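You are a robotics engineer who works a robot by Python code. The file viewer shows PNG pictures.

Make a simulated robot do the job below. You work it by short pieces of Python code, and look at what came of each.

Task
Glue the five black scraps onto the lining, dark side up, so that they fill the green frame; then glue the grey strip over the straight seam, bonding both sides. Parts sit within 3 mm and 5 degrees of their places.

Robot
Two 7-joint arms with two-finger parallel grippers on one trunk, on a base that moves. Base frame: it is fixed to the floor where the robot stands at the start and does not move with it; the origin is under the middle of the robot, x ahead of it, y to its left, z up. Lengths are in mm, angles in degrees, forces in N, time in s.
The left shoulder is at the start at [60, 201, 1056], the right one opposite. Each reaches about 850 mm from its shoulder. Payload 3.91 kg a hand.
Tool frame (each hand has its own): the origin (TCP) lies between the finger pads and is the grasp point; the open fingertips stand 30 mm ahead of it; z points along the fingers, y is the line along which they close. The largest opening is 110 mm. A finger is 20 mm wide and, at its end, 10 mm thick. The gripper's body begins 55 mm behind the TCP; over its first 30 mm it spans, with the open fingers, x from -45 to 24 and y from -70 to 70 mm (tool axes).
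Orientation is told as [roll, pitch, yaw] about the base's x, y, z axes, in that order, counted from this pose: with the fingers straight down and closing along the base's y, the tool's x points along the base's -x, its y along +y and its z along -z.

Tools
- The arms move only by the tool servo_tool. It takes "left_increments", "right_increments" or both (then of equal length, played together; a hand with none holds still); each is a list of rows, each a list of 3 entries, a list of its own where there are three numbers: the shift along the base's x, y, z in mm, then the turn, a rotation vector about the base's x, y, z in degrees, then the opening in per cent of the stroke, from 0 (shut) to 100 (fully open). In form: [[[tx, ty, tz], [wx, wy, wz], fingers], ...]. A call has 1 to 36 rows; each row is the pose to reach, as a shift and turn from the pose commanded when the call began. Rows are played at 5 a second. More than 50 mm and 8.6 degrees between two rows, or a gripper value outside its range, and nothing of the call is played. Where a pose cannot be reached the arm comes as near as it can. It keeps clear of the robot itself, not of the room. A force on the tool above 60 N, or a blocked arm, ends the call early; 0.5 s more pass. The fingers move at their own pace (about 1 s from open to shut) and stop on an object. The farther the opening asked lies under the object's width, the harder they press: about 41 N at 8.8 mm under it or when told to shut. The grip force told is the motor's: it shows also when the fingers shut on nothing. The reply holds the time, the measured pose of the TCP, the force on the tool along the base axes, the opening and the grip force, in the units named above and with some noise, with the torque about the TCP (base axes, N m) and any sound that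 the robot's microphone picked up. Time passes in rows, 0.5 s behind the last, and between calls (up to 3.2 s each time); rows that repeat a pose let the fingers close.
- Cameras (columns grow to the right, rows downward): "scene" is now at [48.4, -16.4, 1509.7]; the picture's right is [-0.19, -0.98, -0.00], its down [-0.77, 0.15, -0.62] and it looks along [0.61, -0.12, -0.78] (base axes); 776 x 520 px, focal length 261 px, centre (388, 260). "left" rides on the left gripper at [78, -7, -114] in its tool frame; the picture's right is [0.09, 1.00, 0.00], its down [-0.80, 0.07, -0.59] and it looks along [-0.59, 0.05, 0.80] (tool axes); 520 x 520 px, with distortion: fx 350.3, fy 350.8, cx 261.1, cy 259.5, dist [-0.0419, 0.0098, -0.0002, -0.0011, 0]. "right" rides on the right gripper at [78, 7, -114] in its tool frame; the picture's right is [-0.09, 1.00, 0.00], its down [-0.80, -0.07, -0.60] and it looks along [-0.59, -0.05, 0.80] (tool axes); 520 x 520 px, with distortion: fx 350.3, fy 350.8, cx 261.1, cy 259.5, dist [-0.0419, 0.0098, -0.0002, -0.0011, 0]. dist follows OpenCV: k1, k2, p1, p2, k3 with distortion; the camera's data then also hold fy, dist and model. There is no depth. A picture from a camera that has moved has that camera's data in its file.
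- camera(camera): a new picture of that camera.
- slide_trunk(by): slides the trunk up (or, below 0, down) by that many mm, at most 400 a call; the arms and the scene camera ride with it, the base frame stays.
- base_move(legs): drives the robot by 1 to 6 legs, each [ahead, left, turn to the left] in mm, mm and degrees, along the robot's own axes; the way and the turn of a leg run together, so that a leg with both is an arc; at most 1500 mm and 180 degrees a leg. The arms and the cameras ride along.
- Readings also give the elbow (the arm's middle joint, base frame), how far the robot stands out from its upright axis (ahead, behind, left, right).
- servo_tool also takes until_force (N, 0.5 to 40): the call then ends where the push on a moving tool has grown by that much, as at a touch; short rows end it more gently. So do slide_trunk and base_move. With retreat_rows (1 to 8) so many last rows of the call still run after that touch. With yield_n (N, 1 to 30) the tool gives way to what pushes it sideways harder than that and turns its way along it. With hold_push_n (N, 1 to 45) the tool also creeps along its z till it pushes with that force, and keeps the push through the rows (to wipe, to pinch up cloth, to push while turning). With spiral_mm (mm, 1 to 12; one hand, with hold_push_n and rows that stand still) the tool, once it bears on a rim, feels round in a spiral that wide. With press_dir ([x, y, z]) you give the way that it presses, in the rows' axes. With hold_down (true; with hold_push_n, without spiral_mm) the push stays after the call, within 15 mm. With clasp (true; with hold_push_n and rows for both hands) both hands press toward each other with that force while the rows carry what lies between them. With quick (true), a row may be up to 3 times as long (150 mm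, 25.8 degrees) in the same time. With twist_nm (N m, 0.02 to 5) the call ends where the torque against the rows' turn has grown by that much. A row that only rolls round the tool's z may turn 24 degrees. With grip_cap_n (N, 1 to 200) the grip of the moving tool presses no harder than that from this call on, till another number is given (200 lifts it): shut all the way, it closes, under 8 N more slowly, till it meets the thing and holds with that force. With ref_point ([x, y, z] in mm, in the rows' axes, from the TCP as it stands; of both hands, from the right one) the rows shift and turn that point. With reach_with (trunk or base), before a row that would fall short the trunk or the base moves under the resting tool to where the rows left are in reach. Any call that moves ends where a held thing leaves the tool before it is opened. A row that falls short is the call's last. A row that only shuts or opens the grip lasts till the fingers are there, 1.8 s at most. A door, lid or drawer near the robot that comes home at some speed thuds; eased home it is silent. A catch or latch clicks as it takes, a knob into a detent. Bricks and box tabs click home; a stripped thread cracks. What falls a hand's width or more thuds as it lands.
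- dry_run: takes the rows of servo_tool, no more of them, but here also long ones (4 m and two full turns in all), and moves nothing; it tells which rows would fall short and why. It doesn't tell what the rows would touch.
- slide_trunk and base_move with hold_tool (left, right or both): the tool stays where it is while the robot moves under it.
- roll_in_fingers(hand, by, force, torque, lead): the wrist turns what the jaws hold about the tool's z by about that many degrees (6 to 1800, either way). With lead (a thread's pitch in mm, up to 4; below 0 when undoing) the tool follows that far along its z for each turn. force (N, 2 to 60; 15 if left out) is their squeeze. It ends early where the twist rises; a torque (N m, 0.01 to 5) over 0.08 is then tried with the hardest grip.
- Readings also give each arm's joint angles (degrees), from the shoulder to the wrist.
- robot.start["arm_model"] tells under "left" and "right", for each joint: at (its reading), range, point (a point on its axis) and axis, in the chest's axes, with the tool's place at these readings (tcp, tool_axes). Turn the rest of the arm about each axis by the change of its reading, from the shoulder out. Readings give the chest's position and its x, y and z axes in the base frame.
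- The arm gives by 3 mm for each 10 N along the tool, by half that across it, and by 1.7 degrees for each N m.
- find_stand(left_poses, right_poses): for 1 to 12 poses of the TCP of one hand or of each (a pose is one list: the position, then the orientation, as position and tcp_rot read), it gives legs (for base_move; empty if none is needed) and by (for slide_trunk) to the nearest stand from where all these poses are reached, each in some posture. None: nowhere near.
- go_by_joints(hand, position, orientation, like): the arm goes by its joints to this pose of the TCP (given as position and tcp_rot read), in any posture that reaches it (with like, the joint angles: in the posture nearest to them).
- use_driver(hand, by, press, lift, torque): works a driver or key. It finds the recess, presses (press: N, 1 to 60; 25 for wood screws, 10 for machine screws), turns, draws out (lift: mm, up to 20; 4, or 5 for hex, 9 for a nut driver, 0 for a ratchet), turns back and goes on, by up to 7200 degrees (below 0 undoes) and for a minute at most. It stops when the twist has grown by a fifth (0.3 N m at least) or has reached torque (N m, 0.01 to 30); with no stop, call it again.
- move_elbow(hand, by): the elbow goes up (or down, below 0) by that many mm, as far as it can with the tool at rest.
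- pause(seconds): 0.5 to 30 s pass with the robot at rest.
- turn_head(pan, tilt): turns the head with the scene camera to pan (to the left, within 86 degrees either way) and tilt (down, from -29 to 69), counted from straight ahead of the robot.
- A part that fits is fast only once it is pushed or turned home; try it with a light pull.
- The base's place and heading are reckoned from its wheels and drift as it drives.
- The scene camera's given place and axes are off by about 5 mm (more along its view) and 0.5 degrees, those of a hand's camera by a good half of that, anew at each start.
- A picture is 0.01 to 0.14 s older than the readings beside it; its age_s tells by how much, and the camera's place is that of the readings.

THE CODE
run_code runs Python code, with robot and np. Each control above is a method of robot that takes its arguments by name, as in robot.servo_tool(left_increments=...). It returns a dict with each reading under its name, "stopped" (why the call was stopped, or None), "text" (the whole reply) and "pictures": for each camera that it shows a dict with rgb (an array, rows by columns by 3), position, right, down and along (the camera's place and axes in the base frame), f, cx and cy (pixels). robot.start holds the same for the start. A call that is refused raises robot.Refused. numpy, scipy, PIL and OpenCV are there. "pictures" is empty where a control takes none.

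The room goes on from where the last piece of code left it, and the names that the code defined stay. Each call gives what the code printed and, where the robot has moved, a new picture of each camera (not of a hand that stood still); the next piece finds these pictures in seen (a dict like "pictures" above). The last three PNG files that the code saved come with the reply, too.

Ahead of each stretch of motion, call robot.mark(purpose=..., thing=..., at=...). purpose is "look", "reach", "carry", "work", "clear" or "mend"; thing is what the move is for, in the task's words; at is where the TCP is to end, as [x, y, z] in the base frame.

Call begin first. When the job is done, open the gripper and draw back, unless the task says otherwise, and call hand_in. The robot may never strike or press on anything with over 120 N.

Request:
begin()

```text
The code runs in /workdir/runs/start0.
clock: 0.0
left_position: [441.9, -56.6, 1089.5]
left_tcp_rot: [0.0, 0.0, 0.1]
left_contact_force: [0.4, -0.6, 0.0]
left_wrist_torque: [0.0, -0.03, 0.01]
left_grip_width: 110.0
left_finger_force: 0.0
left_joint angles: [-44.0, 39.4, -6.0, 74.4, -11.9, 79.4, 42.4]
left_elbow: [214.5, 151.2, 1353.8]
right_position: [317.9, -403.0, 1163.1]
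right_tcp_rot: [0.1, 0.1, 0.0]
right_contact_force: [-0.2, 0.3, -0.2]
right_wrist_torque: [-0.03, 0.03, 0.01]
right_grip_width: 110.2
right_finger_force: 0.1
right_joint angles: [22.2, -7.4, 3.8, 92.2, -18.5, 88.7, -18.9]
right_elbow: [19.4, -297.7, 1377.6]
trunk travel left (down, up): [-500.0, 90.0]
robot x, y, heading: [-5.8, 0.1, 0.0]
stands out: [495.0, 287.0, 298.0, 473.0]
chest position: [1.4, -1.2, 1056.2]
chest axes: [[1.0, 0.0, -0.0013], [0.0, 1.0, 0.001], [0.0013, -0.001, 1.0]]
head pan, tilt: [-11.0, 51.4]
at 0 s; pictures: scene, right, left
```

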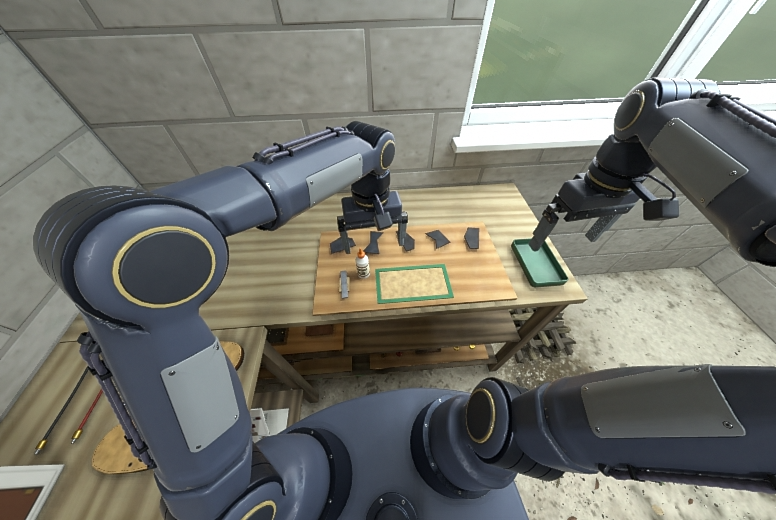

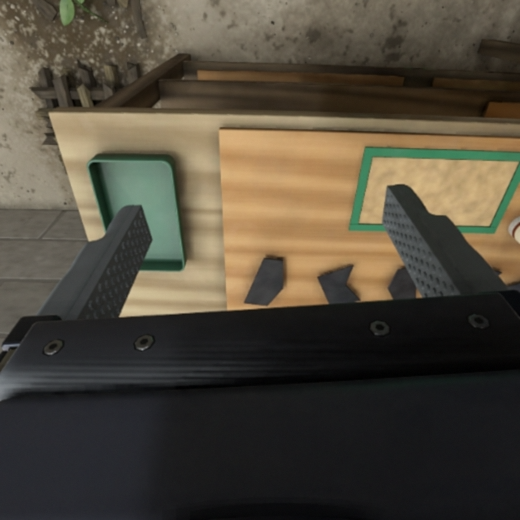

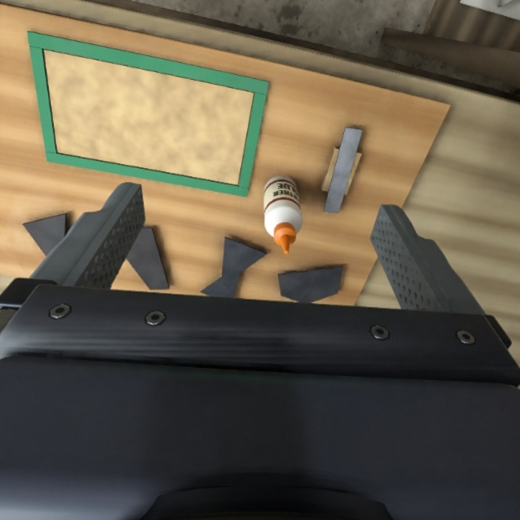

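```python
from PIL import Image
import cv2, os
print(os.getcwd())
print(robot.start.keys())
P=robot.start['pictures']
for k,v in P.items():
    print(k,{a:b for a,b in v.items() if a!='rgb'})
def crop(p,box,s,name):
    im=Image.fromarray(p['rgb']).crop(box)
    im=im.resize((im.width*s,im.height*s),Image.BICUBIC); im.save(name)
crop(P['scene'],(300,200,590,330),5,'a.png')
crop(P['left'],(0,0,520,330),3,'b.png')
crop(P['right'],(0,80,520,330),3,'c.png')
print(robot.start['arm_model'])
```

```text
/workdir/runs/start0
dict_keys(['stopped', 'text', 'clock', 'left_position', 'left_tcp_rot', 'left_contact_force', 'left_wrist_torque', 'left_grip_width', 'left_finger_force', 'left_joint angles', 'left_elbow', 'right_position', 'right_tcp_rot', 'right_contact_force', 'right_wrist_torque', 'right_grip_width', 'right_finger_force', 'right_joint angles', 'right_elbow', 'trunk travel left (down, up)', 'robot x, y, heading', 'stands out', 'chest position', 'chest axes', 'head pan, tilt', 'pictures', 'arm_model'])
scene {'position': array([  48.4,  -16.4, 1509.7]), 'right': array([-1.914e-01, -9.815e-01, -7.000e-04]), 'down': array([-0.7683,  0.1503, -0.6223]), 'along': array([ 0.6109, -0.1185, -0.7828]), 'f': 261.4, 'cx': 388.0, 'cy': 260.0, 'age_s': 0.08}
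right {'position': array([ 237.9, -396.8, 1275.1]), 'right': array([0.0883, 0.9961, 0.0012]), 'down': array([ 0.8023, -0.0718,  0.5927]), 'along': array([ 0.5905, -0.0514, -0.8055]), 'f': 350.3, 'cx': 261.1, 'cy': 259.5, 'fy': 350.8, 'dist': array([-0.0419,  0.0098, -0.0002, -0.0011,  0.    ]), 'model': 'radial', 'age_s': 0.104}
left {'position': array([ 363.1,  -63.7, 1203.9]), 'right': array([-8.86e-02,  9.96e-01,  8.00e-04]), 'down': array([0.7998, 0.0706, 0.5962]), 'along': array([ 0.5937,  0.0535, -0.8029]), 'f': 350.3, 'cx': 261.1, 'cy': 259.5, 'fy': 350.8, 'dist': array([-0.0419,  0.0098, -0.0002, -0.0011,  0.    ]), 'model': 'radial', 'age_s': 0.102}
{'left': {'at': [-43.96, 39.36, -5.98, 74.42, -11.91, 79.39, 42.44], 'range': [[-129.0, 129.0], [-84.0, 118.0], [-147.0, 147.0], [2.0, 152.0], [-164.0, 164.0], [-115.0, 115.0], [-172.0, 172.0]], 'point': [[58.8, 147.1, -151.0], [58.6, 202.5, 0.1], [104.8, 187.5, 89.1], [212.5, 152.6, 296.9], [285.0, 86.4, 278.7], [438.9, -54.4, 240.1], [439.1, -54.5, 170.1]], 'axis': [[-0.0012, 0.3439, 0.939], [0.6945, 0.676, -0.2466], [-0.4554, 0.1475, -0.878], [0.6326, 0.7475, -0.2025], [-0.7257, 0.6635, 0.182], [0.6748, 0.738, 0.0004], [-0.0018, 0.0012, 1.0]], 'slides': [False, False, False, False, False, False, False], 'tcp': [439.3, -54.6, 35.1], 'tool_axes': [[-1.0, 0.0, -0.0018], [0.0, 1.0, -0.0012], [0.0018, -0.0012, -1.0]]}, 'right': {'at': [22.16, -7.37, 3.85, 92.23, -18.49, 88.65, -18.94], 'range': [[-129.0, 129.0], [-84.0, 118.0], [-147.0, 147.0], [2.0, 152.0], [-164.0, 164.0], [-115.0, 115.0], [-172.0, 172.0]], 'point': [[58.8, -145.3, -150.7], [58.6, -200.3, 0.5], [46.4, -230.1, 96.7], [18.0, -299.6, 321.1], [112.4, -332.0, 318.9], [313.0, -400.8, 314.3], [313.1, -400.9, 244.3]], 'axis': [[0.0013, 0.3419, -0.9397], [0.3768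, 0.8703, 0.3172], [-0.1201, -0.2936, 0.9484], [0.3144, 0.8949, 0.3169], [0.9456, -0.3245, -0.0217], [0.3246, 0.9459, -0.0002], [0.0017, -0.0008, -1.0]], 'slides': [False, False, False, False, False, False, False], 'tcp': [313.4, -401.0, 109.3], 'tool_axes': [[-1.0, 0.0001, -0.0017], [0.0001, 1.0, -0.0008], [0.0017, -0.0008, -1.0]]}}
at 0 s; pictures: a.png, b.png, c.png
```

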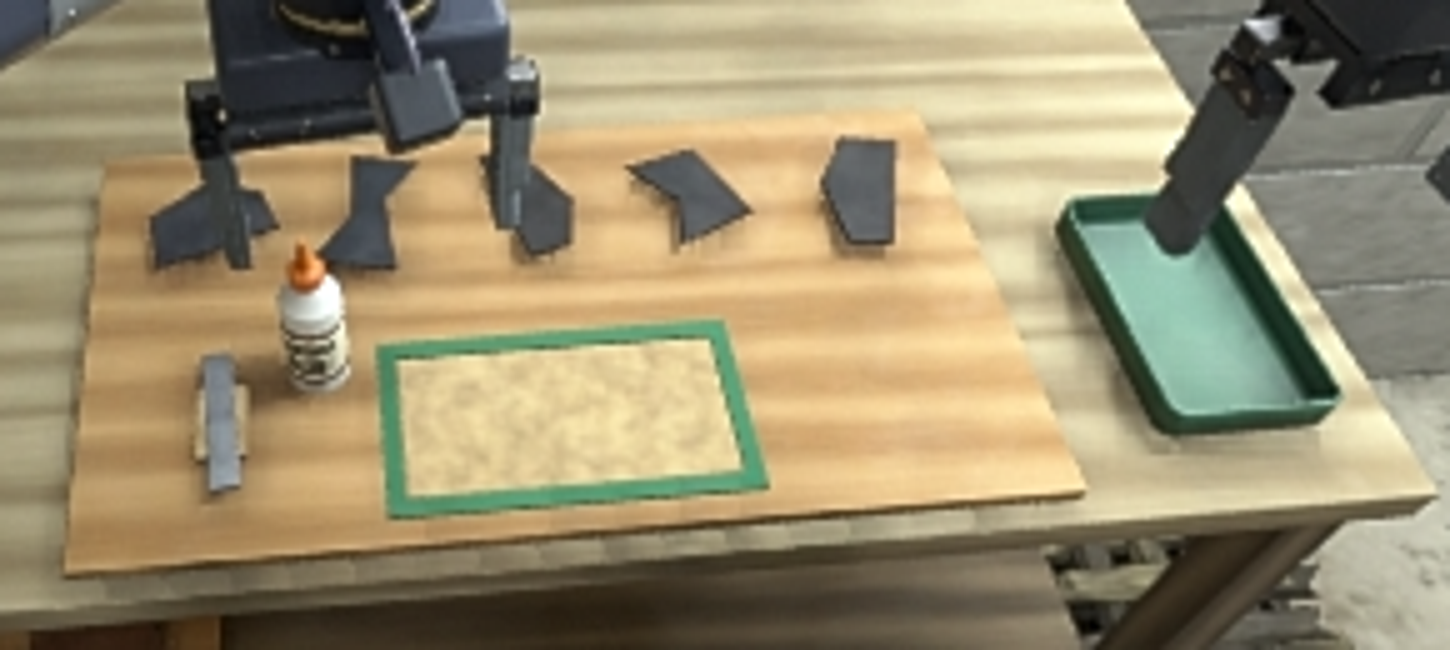

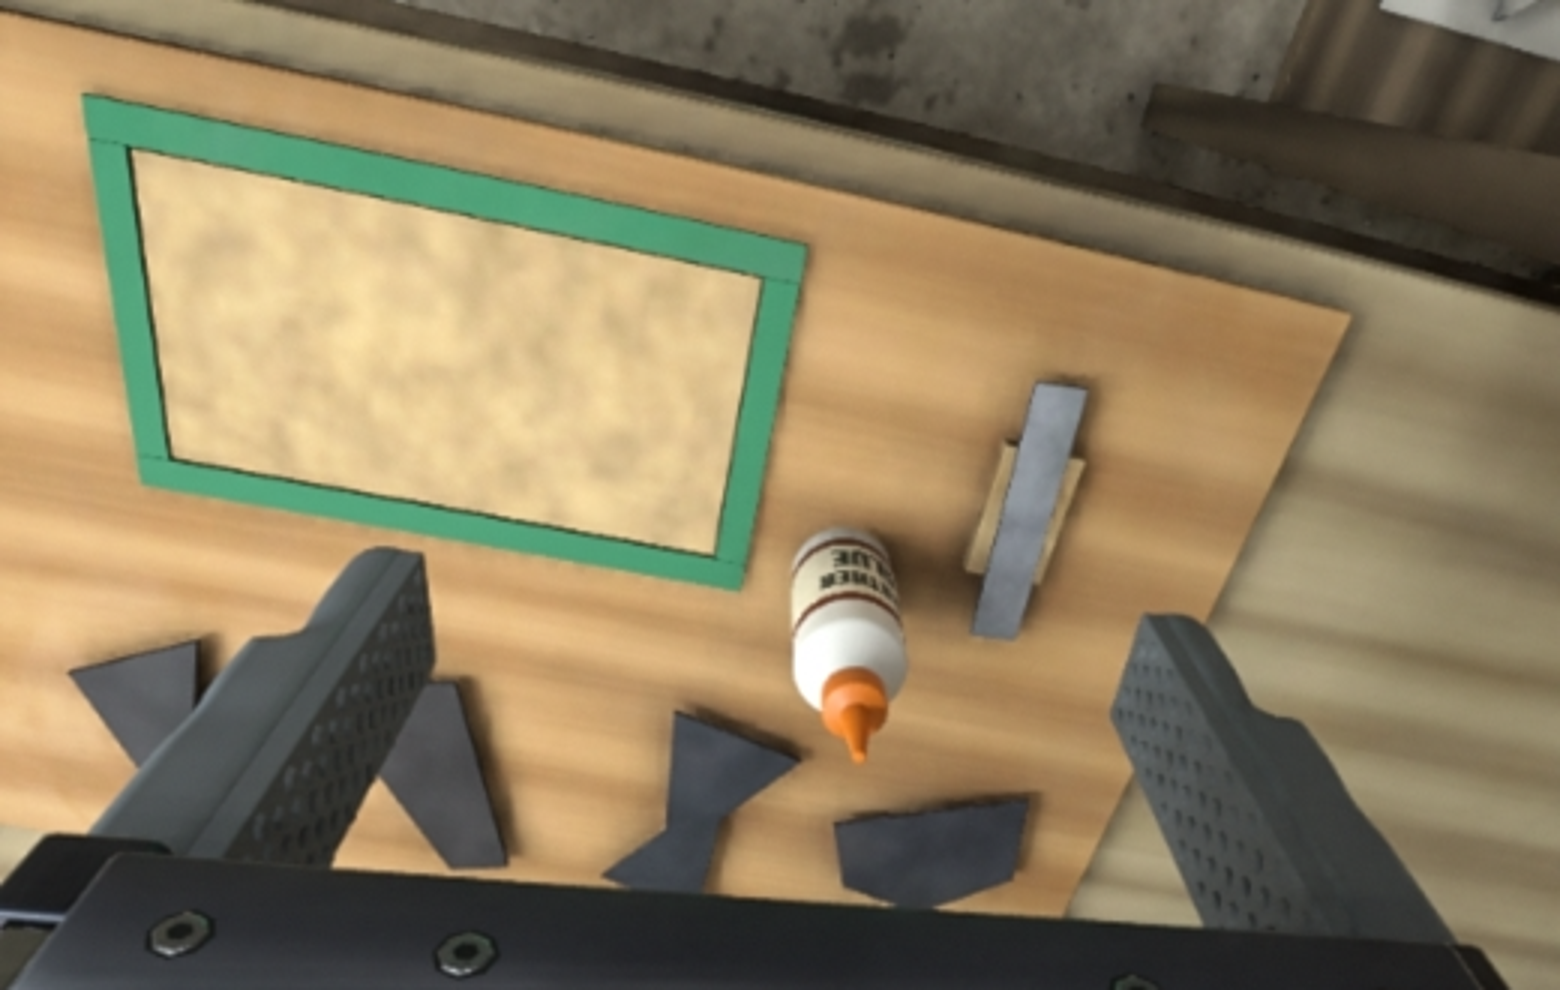

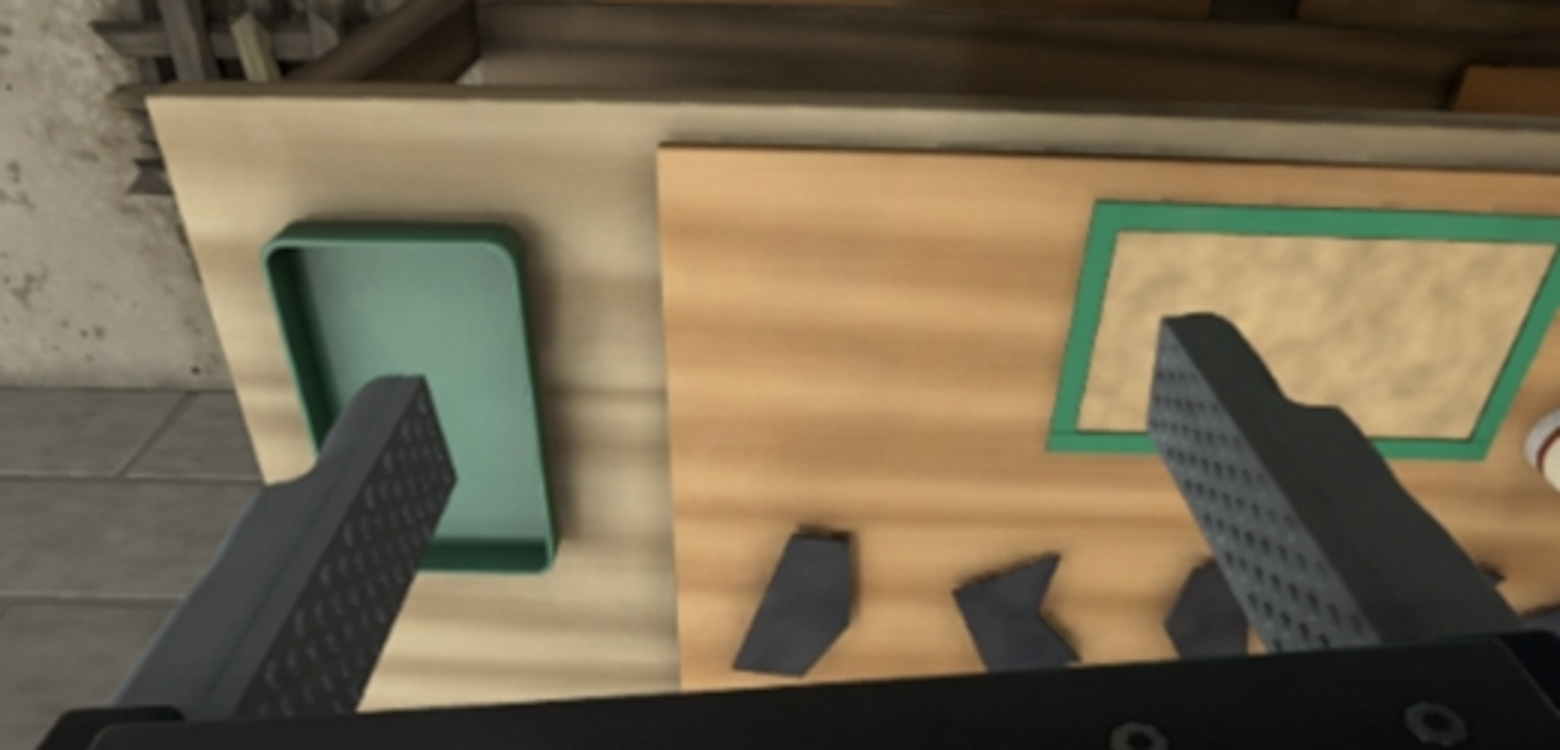

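```python
from scipy.spatial.transform import Rotation as Rot
from scipy.optimize import least_squares
np.set_printoptions(precision=2,suppress=True,linewidth=160)
def Kd(p):
    K=np.array([[p['f'],0,p['cx']],[0,p.get('fy',p['f']),p['cy']],[0,0,1.]]); d=np.array(p.get('dist',np.zeros(5)),float)
    return K,d
def Rc(p):
    M=np.array([p['right'],p['down'],p['along']],float)
    u,s,vt=np.linalg.svd(M); return u@vt
def ray(p,uv):
    K,d=Kd(p); n=cv2.undistortPoints(np.array(uv,float).reshape(-1,1,2),K,d).reshape(-1,2)
    r=np.c_[n,np.ones(len(n))]@Rc(p); return r/np.linalg.norm(r,axis=1,keepdims=True)
def onz(p,uv,z):
    r=ray(p,uv); t=(z-p['position'][2])/r[:,2]; return p['position']+r*t[:,None]
def proj(p,X):
    K,d=Kd(p); X=np.array(X,float).reshape(-1,3); c=(X-p['position'])@Rc(p).T
    x=c[:,0]/c[:,2]; y=c[:,1]/c[:,2]; r2=x*x+y*y
    k=1+d[0]*r2+d[1]*r2*r2+d[4]*r2**3
    xd=x*k+2*d[2]*x*y+d[3]*(r2+2*x*x); yd=y*k+d[2]*(r2+2*y*y)+2*d[3]*x*y
    return np.c_[K[0,0]*xd+K[0,2],K[1,1]*yd+K[1,2]]
def tri(obs):
    A=np.zeros((3,3));b=np.zeros(3)
    for p,uv in obs:
        r=ray(p,[uv])[0]; M=np.eye(3)-np.outer(r,r); A+=M; b+=M@p['position']
    X=np.linalg.solve(A,b)
    return X,[ (proj(p,X)[0]-uv).round(1) for p,uv in obs]
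def ortho(p,z,x0,x1,y0,y1,s=3):
    # top view: up = +x, left = +y
    xs=x1-(np.arange(int((x1-x0)*s))+.5)/s; ys=y1-(np.arange(int((y1-y0)*s))+.5)/s
    X,Y=np.meshgrid(xs,ys,indexing='ij'); uv=proj(p,np.c_[X.ravel(),Y.ravel(),np.full(X.size,z)]).astype(np.float32)
    return cv2.remap(p['rgb'],uv[:,0].reshape(X.shape),uv[:,1].reshape(X.shape),cv2.INTER_CUBIC)
L=lambda u,v:np.array([u/3-.5,v/3-.5]); Rr=lambda u,v:np.array([u/3-.5,v/3-.5+80]); S=lambda u,v:np.array([u/5-.5+300,v/5-.5+200])
s,l,r=P['scene'],P['left'],P['right']
for n,o in dict(nr=[(l,L(83,94)),(r,Rr(1096,200)),(s,S(769,488))],fr=[(l,L(141,484)),(r,Rr(1047,450)),(s,S(724,320))],fl=[(l,L(742,590)),(r,Rr(1483,460)),(s,S(377,346))],nl=[(l,L(808,245)),(s,S(390,518))],tip=[(l,L(860,762)),(s,S(303,241))],strip=[(l,L(1035,383)),(s,S(240,487))],strip2=[(l,L(1018,638)),(s,S(203,356))],bow=[(l,L(677,711)),(s,S(397,267))]).items():
    print(n,tri(o), tri(o[:2])[0])
```

```text
nr (array([ 398.77, -277.65,  831.67]), [array([-5.1, -1.5]), array([-0.7,  2.3]), array([-1.3,  1.1])]) [ 398.99 -275.8   826.27]
fr (array([ 523.29, -291.72,  832.04]), [array([-3.8, -0.6]), array([-0.6,  2.3]), array([-1.2,  1.2])]) [ 524.3  -289.99  826.87]
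fl (array([547.61, -67.29, 831.82]), [array([-3.1, -0.6]), array([0.4, 1.7]), array([-0.9,  0.8])]) [550.63 -63.42 824.57]
nl (array([421.65, -54.1 , 839.67]), [array([-3.5, -1.4]), array([-1.2, -0.1])]) [421.65 -54.1  839.67]
tip (array([521.55, -30.26, 977.34]), [array([-1. , -1.5]), array([-0.4, -0.4])]) [521.55 -30.26 977.34]
strip (array([455.24,  26.97, 846.18]), [array([-1.5, -1.2]), array([-0.6, -0.3])]) [455.24  26.97 846.18]
strip2 (array([542.98,  38.58, 860.79]), [array([-0.6, -0.9]), array([-0.3, -0.3])]) [542.98  38.58 860.79]
bow (array([572.6 , -86.5 , 881.98]), [array([-2.2, -0.9]), array([-0.8, -0.1])]) [572.6  -86.5  881.98]
at 0 s; pictures: none, as the robot has not moved
```

```python
def snap(cam,n=4):
    ps=[robot.camera(camera=cam)['pictures'][cam] for i in range(n)]
    p=dict(ps[-1]); p['rgb']=np.mean([q['rgb'].astype(np.float32) for q in ps],0).round().astype(np.uint8)
    for k in ('position','right','down','along'): p[k]=np.mean([q[k] for q in ps],0)
    return p
r0=robot.camera(camera='scene'); print(r0['text'])
V={}
V['s0']=snap('scene',4); V['l0']=snap('left',3); V['r0']=snap('right',3)
print(robot.camera(camera='scene')['text'])
for n,k in zip('abc',('s0','l0','r0')):
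    Image.fromarray(ortho(V[k],829,370,720,-440,120,2.5)).save(n+'.png')
```

```text
taken
taken
at 0 s; pictures: a.png, b.png, c.png
```

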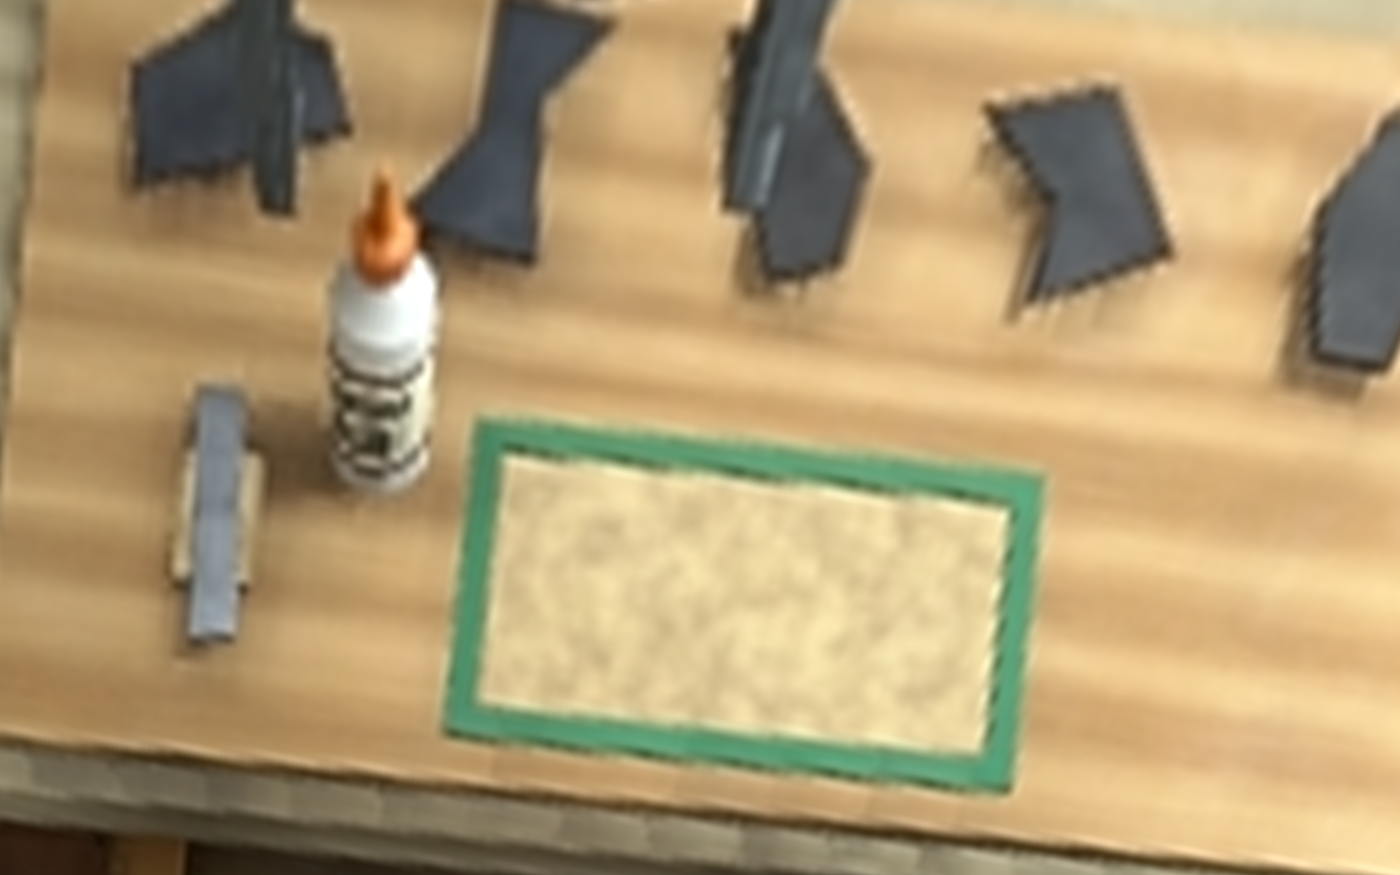

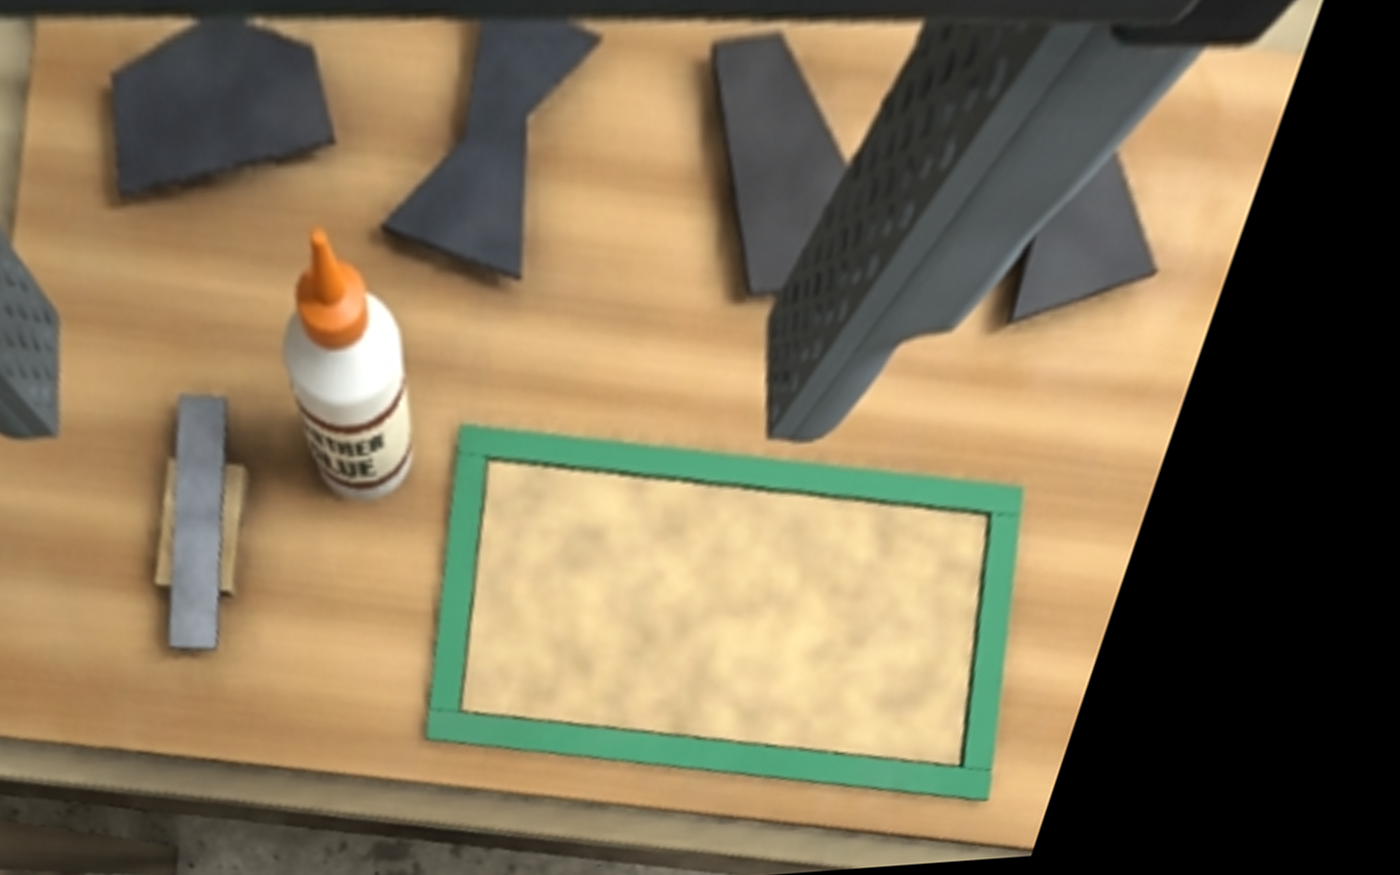

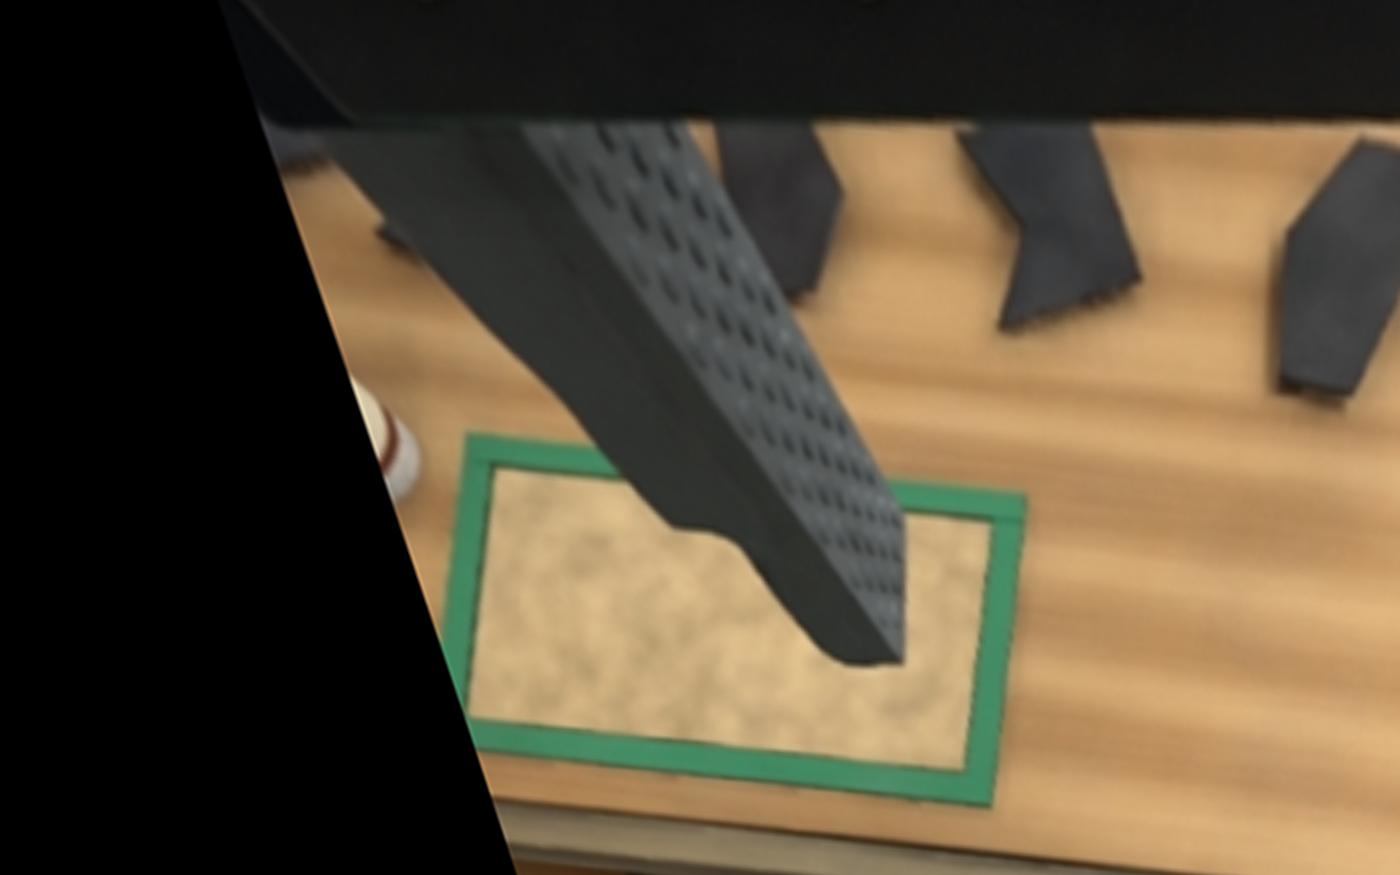

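```python
AM=robot.start['arm_model']
R0=np.diag([-1.,1,-1])
def rpy2R(r): return Rot.from_euler('xyz',r,degrees=True).as_matrix()@R0
def R2rpy(R): return Rot.from_matrix(R@R0.T).as_euler('xyz',degrees=True)
def rv(v): return Rot.from_rotvec(np.array(v,float),degrees=True).as_matrix()
ST=dict(robot.start)
def fk(h,q,st=None,pts=False):
    st=st or ST; m=AM[h]; R=np.eye(3); t=np.zeros(3); out=[]
    for i in range(7):
        a=np.array(m['axis'][i]); a=a/np.linalg.norm(a); p=np.array(m['point'][i]); out.append(R@p+t)
        Ri=rv(a*(q[i]-m['at'][i])); t=t+R@(p-Ri@p); R=R@Ri
    C=np.array(st['chest axes']).T; c=np.array(st['chest position'])
    X=C@(R@np.array(m['tcp'])+t)+c; Rt=C@R@np.array(m['tool_axes']).T
    if pts: return X,Rt,[C@o+c for o in out]
    return X,Rt
def ik(h,X,R,q0,st=None,w=0.02):
    rg=np.array(AM[h]['range']); q0=np.clip(q0,rg[:,0]+1.1,rg[:,1]-1.1)
    def f(q):
        x,r=fk(h,q,st); return np.r_[x-X,Rot.from_matrix(r@R.T).as_rotvec(degrees=True)*3,w*(q-q0)]
    s=least_squares(f,q0,bounds=(rg[:,0]+1,rg[:,1]-1)); return s.x,np.linalg.norm(s.fun[:6])
for h in ('left','right'):
    X,R,p=fk(h,ST[h+'_joint angles'],pts=True); print(X,R2rpy(R),np.linalg.norm(p[3]-p[1]),np.linalg.norm(p[5]-p[3]))
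for pos in ([677,30,860],[677,30,920],[670,-80,900],[500,35,880],[615,-420,900]):
    for yaw in (0,90,-90):
        q,e=ik('right',np.array(pos,float),rpy2R([0,0,yaw]),np.array(ST['right_joint angles'])); print(pos,yaw,q.round(0),round(e,1))
print(robot.find_stand(right_poses=[[677,30,860,0,0,10],[677,30,920,0,0,10],[615,-420,860,0,0,70]]))
Image.fromarray(ortho(V['s0'],832,370,760,-500,120,2.5)).save('a.png')
```

```text
[ 440.65  -56.1  1090.54] [ 0.01 -0.02 -0.06] 338.0321870885079 311.9815058358421
[ 314.52 -402.78 1164.85] [ 0.    0.   -0.15] 338.0732001308879 311.9501808713693
[677, 30, 860] 0 [-20.  95.   2.   3. -21.  88.  21.] 5.9
[677, 30, 860] 90 [-20.  95.   3.   3. -22.  88. -69.] 5.9
[677, 30, 860] -90 [-20.  95.   1.   3. -19.  88. 111.] 6.0
[677, 30, 920] 0 [-21.  90.   2.   3. -20.  92.  21.] 8.2
[677, 30, 920] 90 [-21.  90.   3.   3. -22.  92. -69.] 8.2
[677, 30, 920] -90 [-21.  90.   1.   3. -19.  92. 111.] 8.2
[670, -80, 900] 0 [-12.  74.   1.  33. -21.  79.  17.] 0.0
[670, -80, 900] 90 [ -9.  74.  11.  33. -30.  80. -70.] 0.0
[670, -80, 900] -90 [-15.  74. -10.  33. -11.  78. 104.] 0.0
[500, 35, 880] 0 [-28.  58.  -1.  79. -21.  54.  42.] 0.0
[500, 35, 880] 90 [-17.  60.  18.  79. -39.  59. -37.] 0.0
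[500, 35, 880] -90 [-42.  61. -23.  79.   3.  52. 116.] 0.0
[615, -420, 900] 0 [ 19.  56.   2.  46. -21.  72. -13.] 0.0
[615, -420, 900] 90 [ 24.  57.  14.  46. -32.  74. -99.] 0.0
[615, -420, 900] -90 [ 14.  57. -12.  46.  -9.  71.  72.] 0.0
{'stopped': None, 'text': 'legs: [[75.0, -75.0, 0.0], [0.0, 0.0, 30.0]]\nby: 0.0', 'legs': [[75.0, -75.0, 0.0], [0.0, 0.0, 30.0]], 'by': 0.0, 'pictures': {}}
at 0 s; pictures: scene, a.png
```

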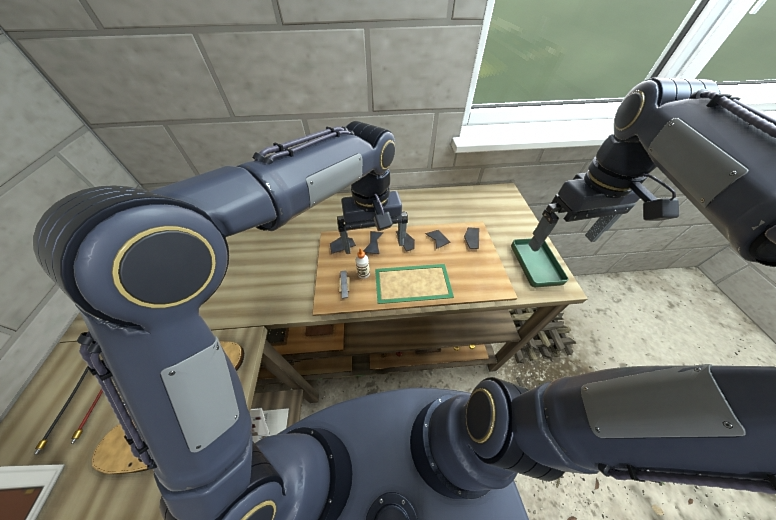

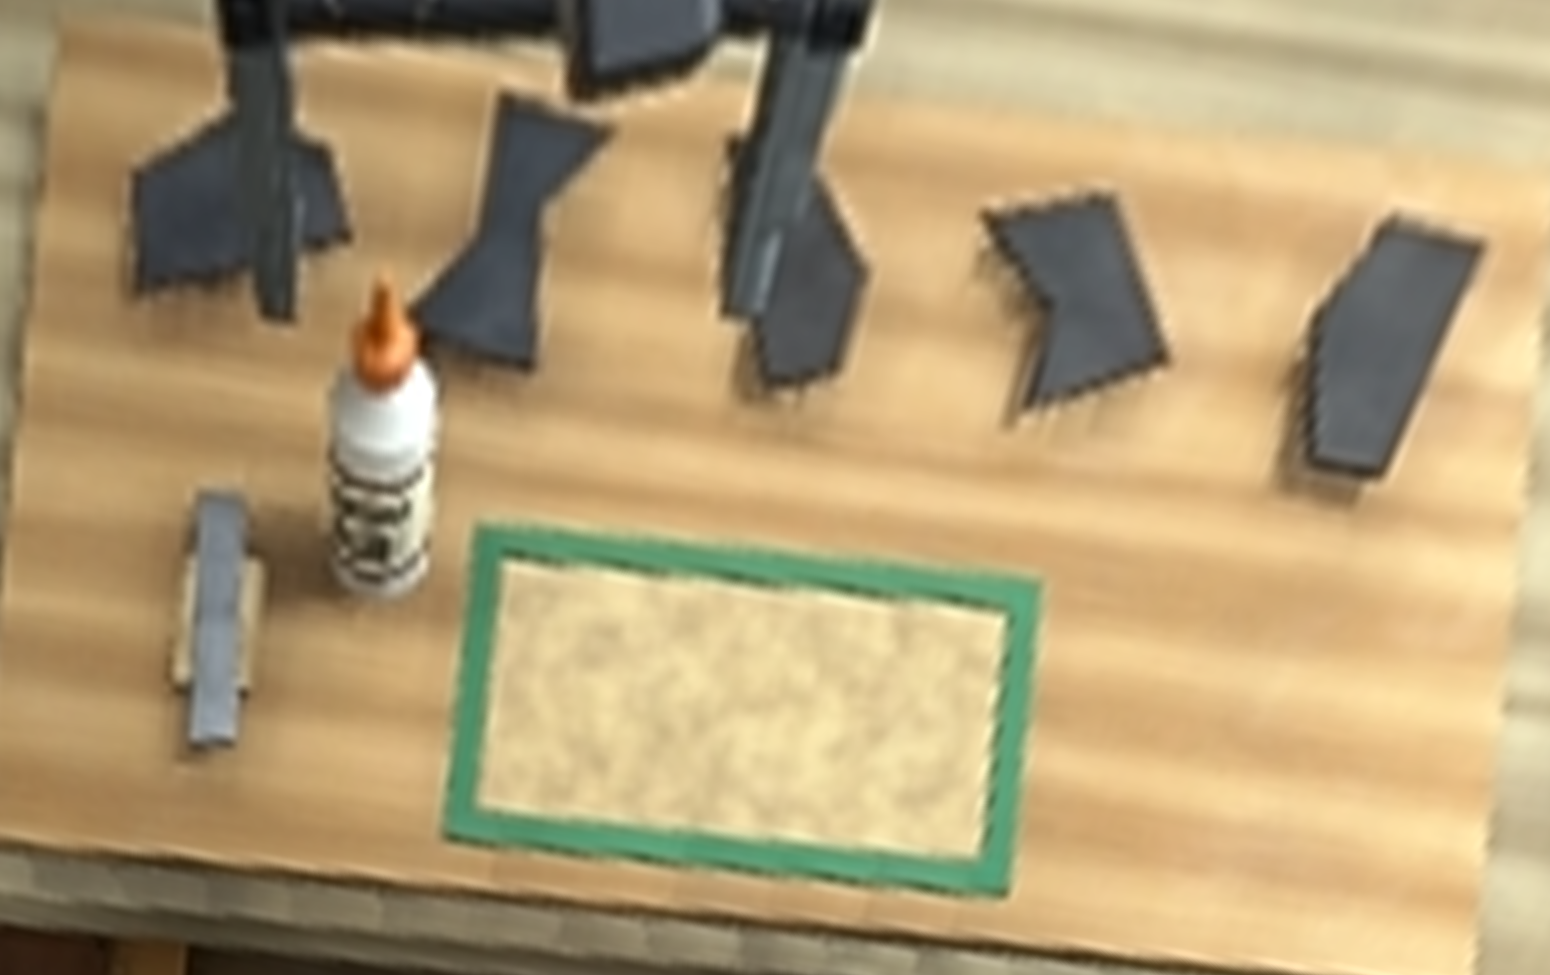

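```python
s=V['s0']; l=V['l0']; r=V['r0']
crop(s,(190,290,420,470),6,'a.png'); crop(l,(300,0,520,130),6,'b.png'); crop(r,(300,0,520,130),6,'c.png')
print('leg foot',onz(s,[(313,398)],0),onz(l,[(383,35)],0))
print('side table corner',onz(s,[(265,327),(247,410)],820))
print('table edge',onz(s,[(265,325),(586,298)],820))
for poses in ([[677,30,860,0,0,10],[677,30,900,0,0,10]],[[677,30,860,0,-6,10],[677,30,900,0,-6,10]]):
    print(robot.find_stand(right_poses=poses)['text'])
```

```text
leg foot [[401.96 312.98   0.  ]] [[403.13 301.79   0.  ]]
side table corner [[417.45 263.18 820.  ]
 [213.8  284.5  820.  ]]
table edge [[ 423.65  263.75  820.  ]
 [ 327.99 -679.52  820.  ]]
legs: [[75.0, -75.0, 0.0], [0.0, 0.0, 30.0]]
by: 0.0
legs: [[75.0, 0.0, 0.0], [0.0, 0.0, 15.0]]
by: 0.0
at 0 s; pictures: scene, a.png, b.png, c.png
```

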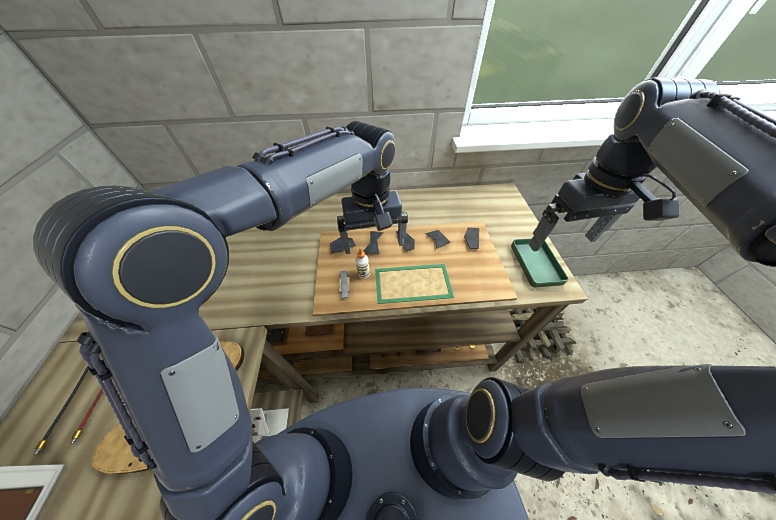

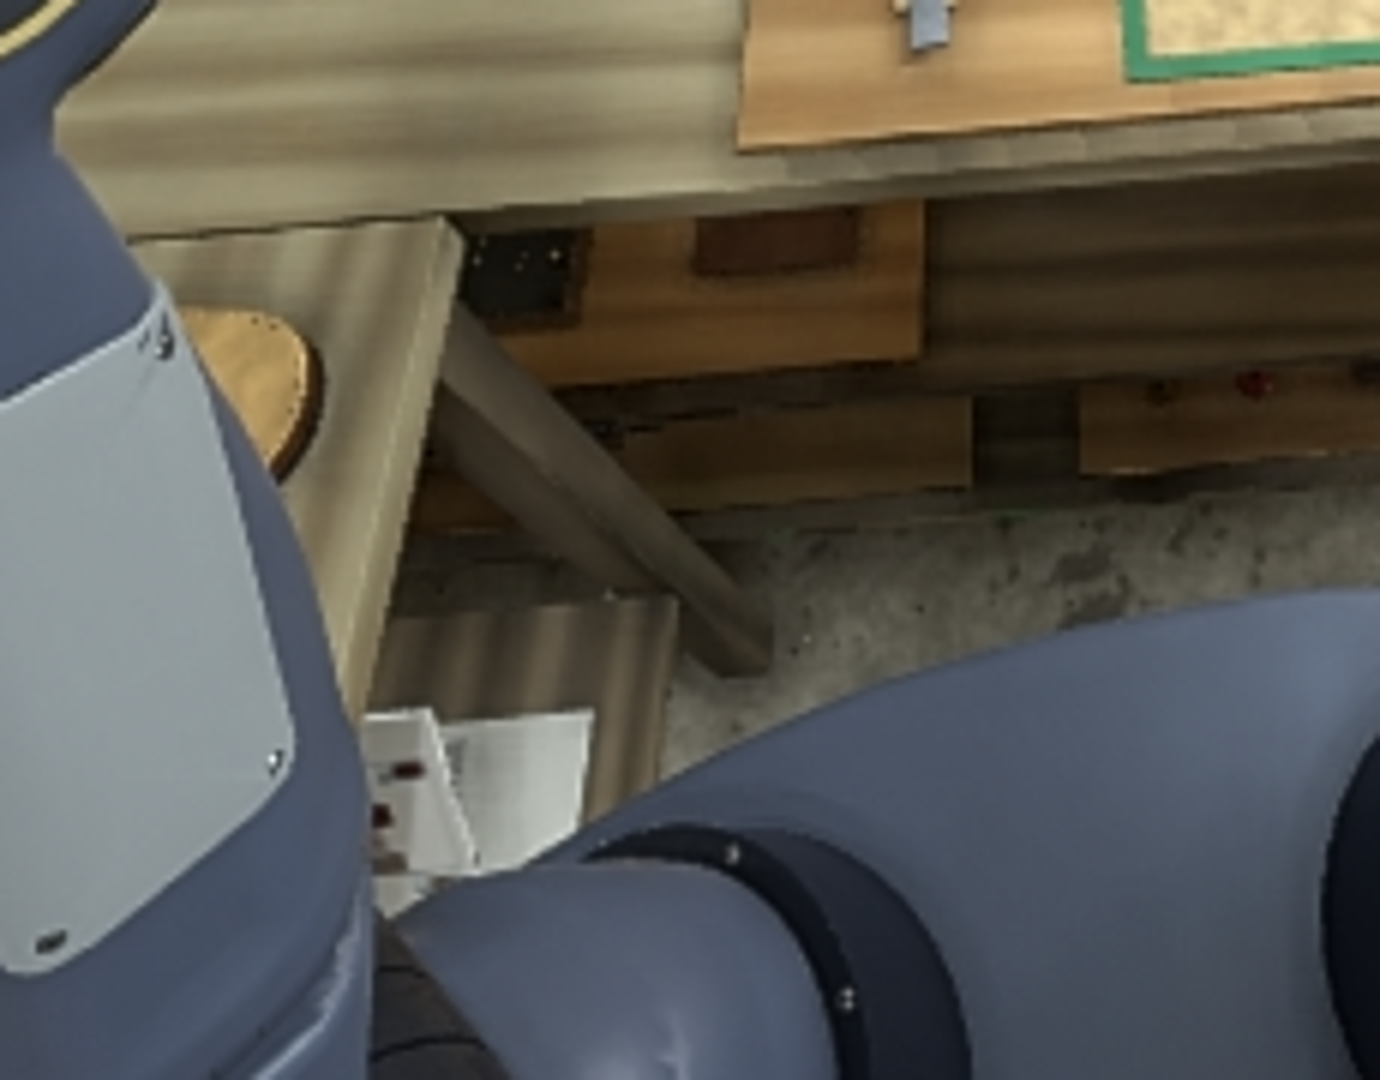

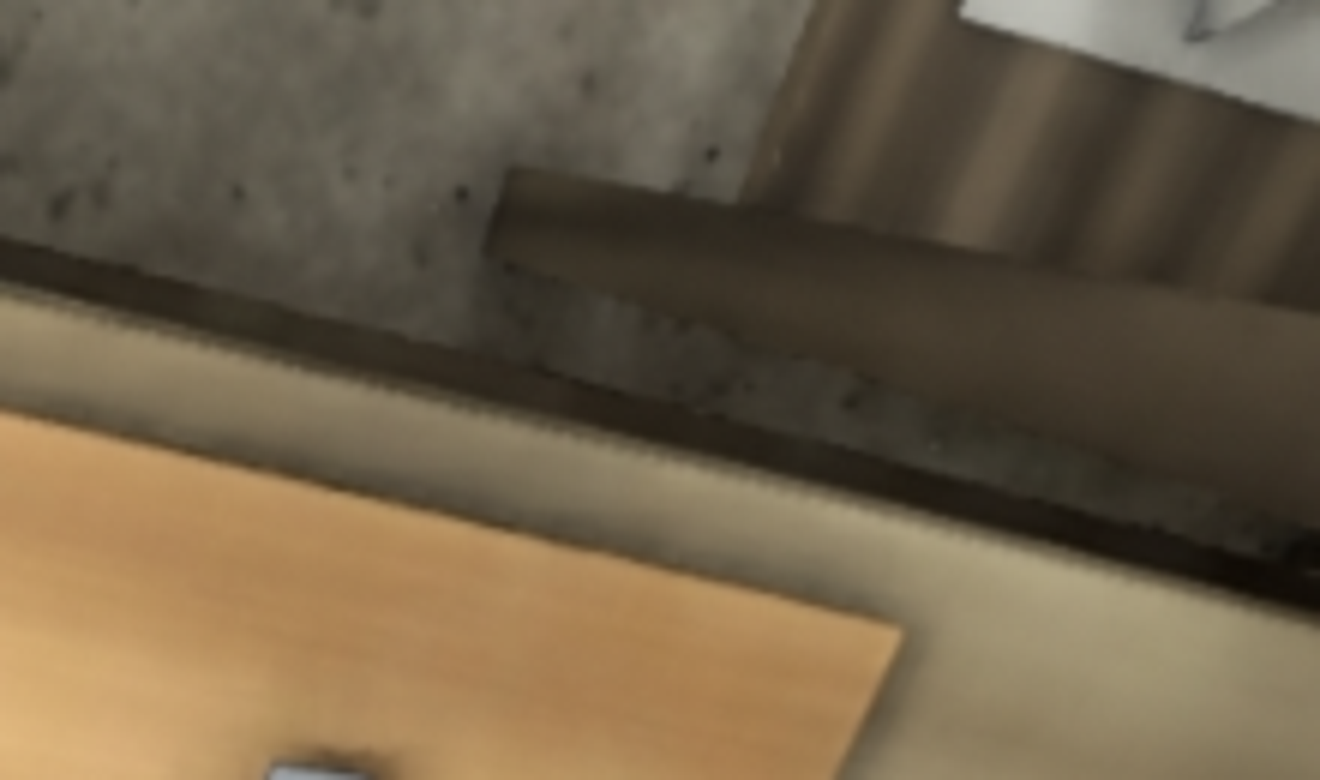

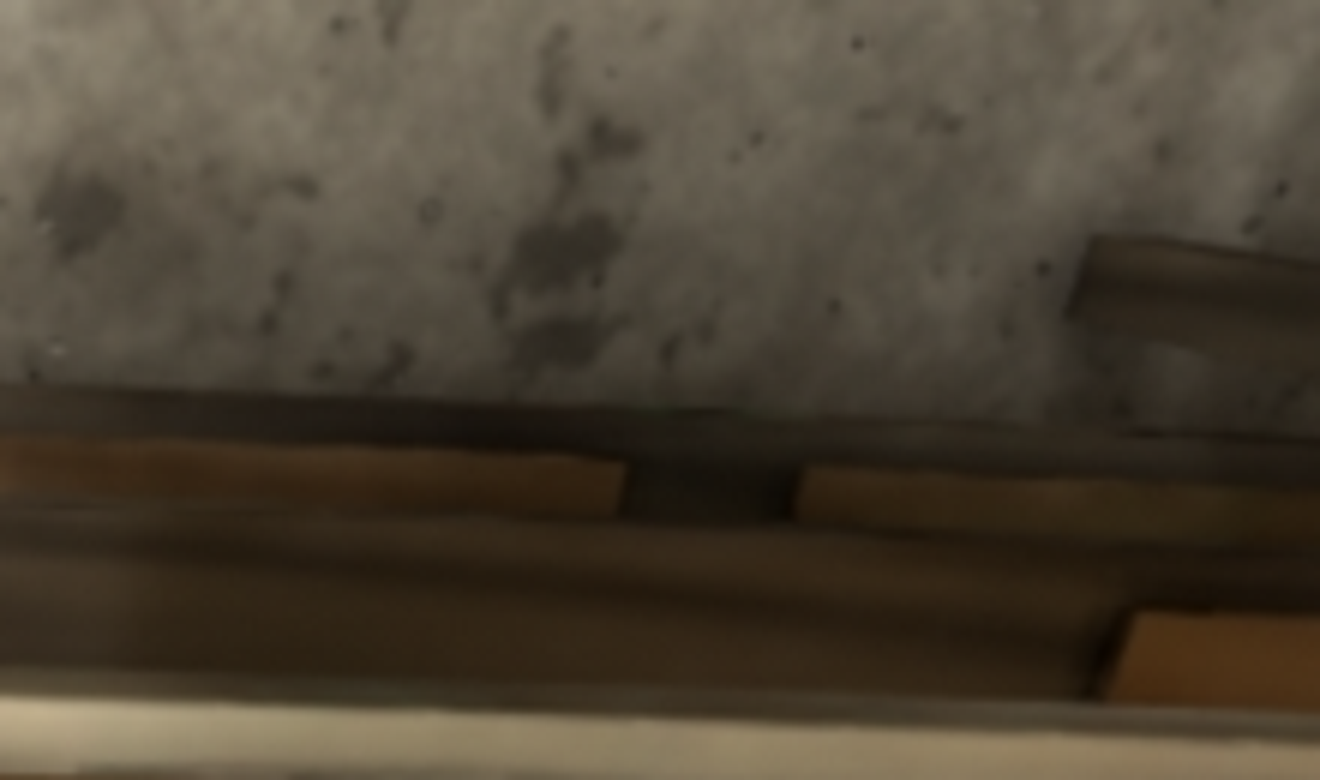

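```python
def row(X0,R0_,X,R,g): return [list(map(float,np.array(X)-X0)),list(map(float,Rot.from_matrix(R@R0_.T).as_rotvec(degrees=True))),float(g)]
Xr=np.array(ST['right_position']); Rr0=rpy2R(ST['right_tcp_rot'])
Xl=np.array(ST['left_position']); Rl0=rpy2R(ST['left_tcp_rot'])
for pos,rp in (([615,-420,870],[0,0,70]),([635,-305,870],[0,0,-70]),([690,-300,870],[0,0,0]),([670,-80,870],[0,0,70]),([677,30,870],[0,0,10]),([627,38,870],[0,0,10]),([677,30,870],[0,-6,10])):
    o=robot.dry_run(right_increments=[row(Xr,Rr0,np.array(pos)+[0,0,100],rpy2R(rp),100),row(Xr,Rr0,pos,rpy2R(rp),100)],left_increments=[row(Xl,Rl0,[450,300,1089],Rl0,100)]*2)
    print(pos,rp,o['text'],'\n')
print(o.keys())
```

```text
[615, -420, 870] [0, 0, 70] every row is in reach 

[635, -305, 870] [0, 0, -70] every row is in reach 

[690, -300, 870] [0, 0, 0] every row is in reach 

[670, -80, 870] [0, 0, 70] every row is in reach 

[677, 30, 870] [0, 0, 10] right hand would fall short: row 1, 2 (row 1: joint 4 at its end (1 is at the shoulder); short by 22.0 mm and 0.0 degrees; no clear posture reaches the last pose from here; it does with the base 71.0 mm ahead and 71.0 to the left; it does with the tool turned by [25.0, -17.0, 0.0] degrees about the base axes; with reach_with the robot looks for a place from which the rows are in reach) 

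[627, 38, 870] [0, 0, 10] every row is in reach 

[677, 30, 870] [0, -6, 10] every row is in reach 

dict_keys(['stopped', 'text', 'every row is in reach', 'pictures'])
at 0 s; pictures: scene
```

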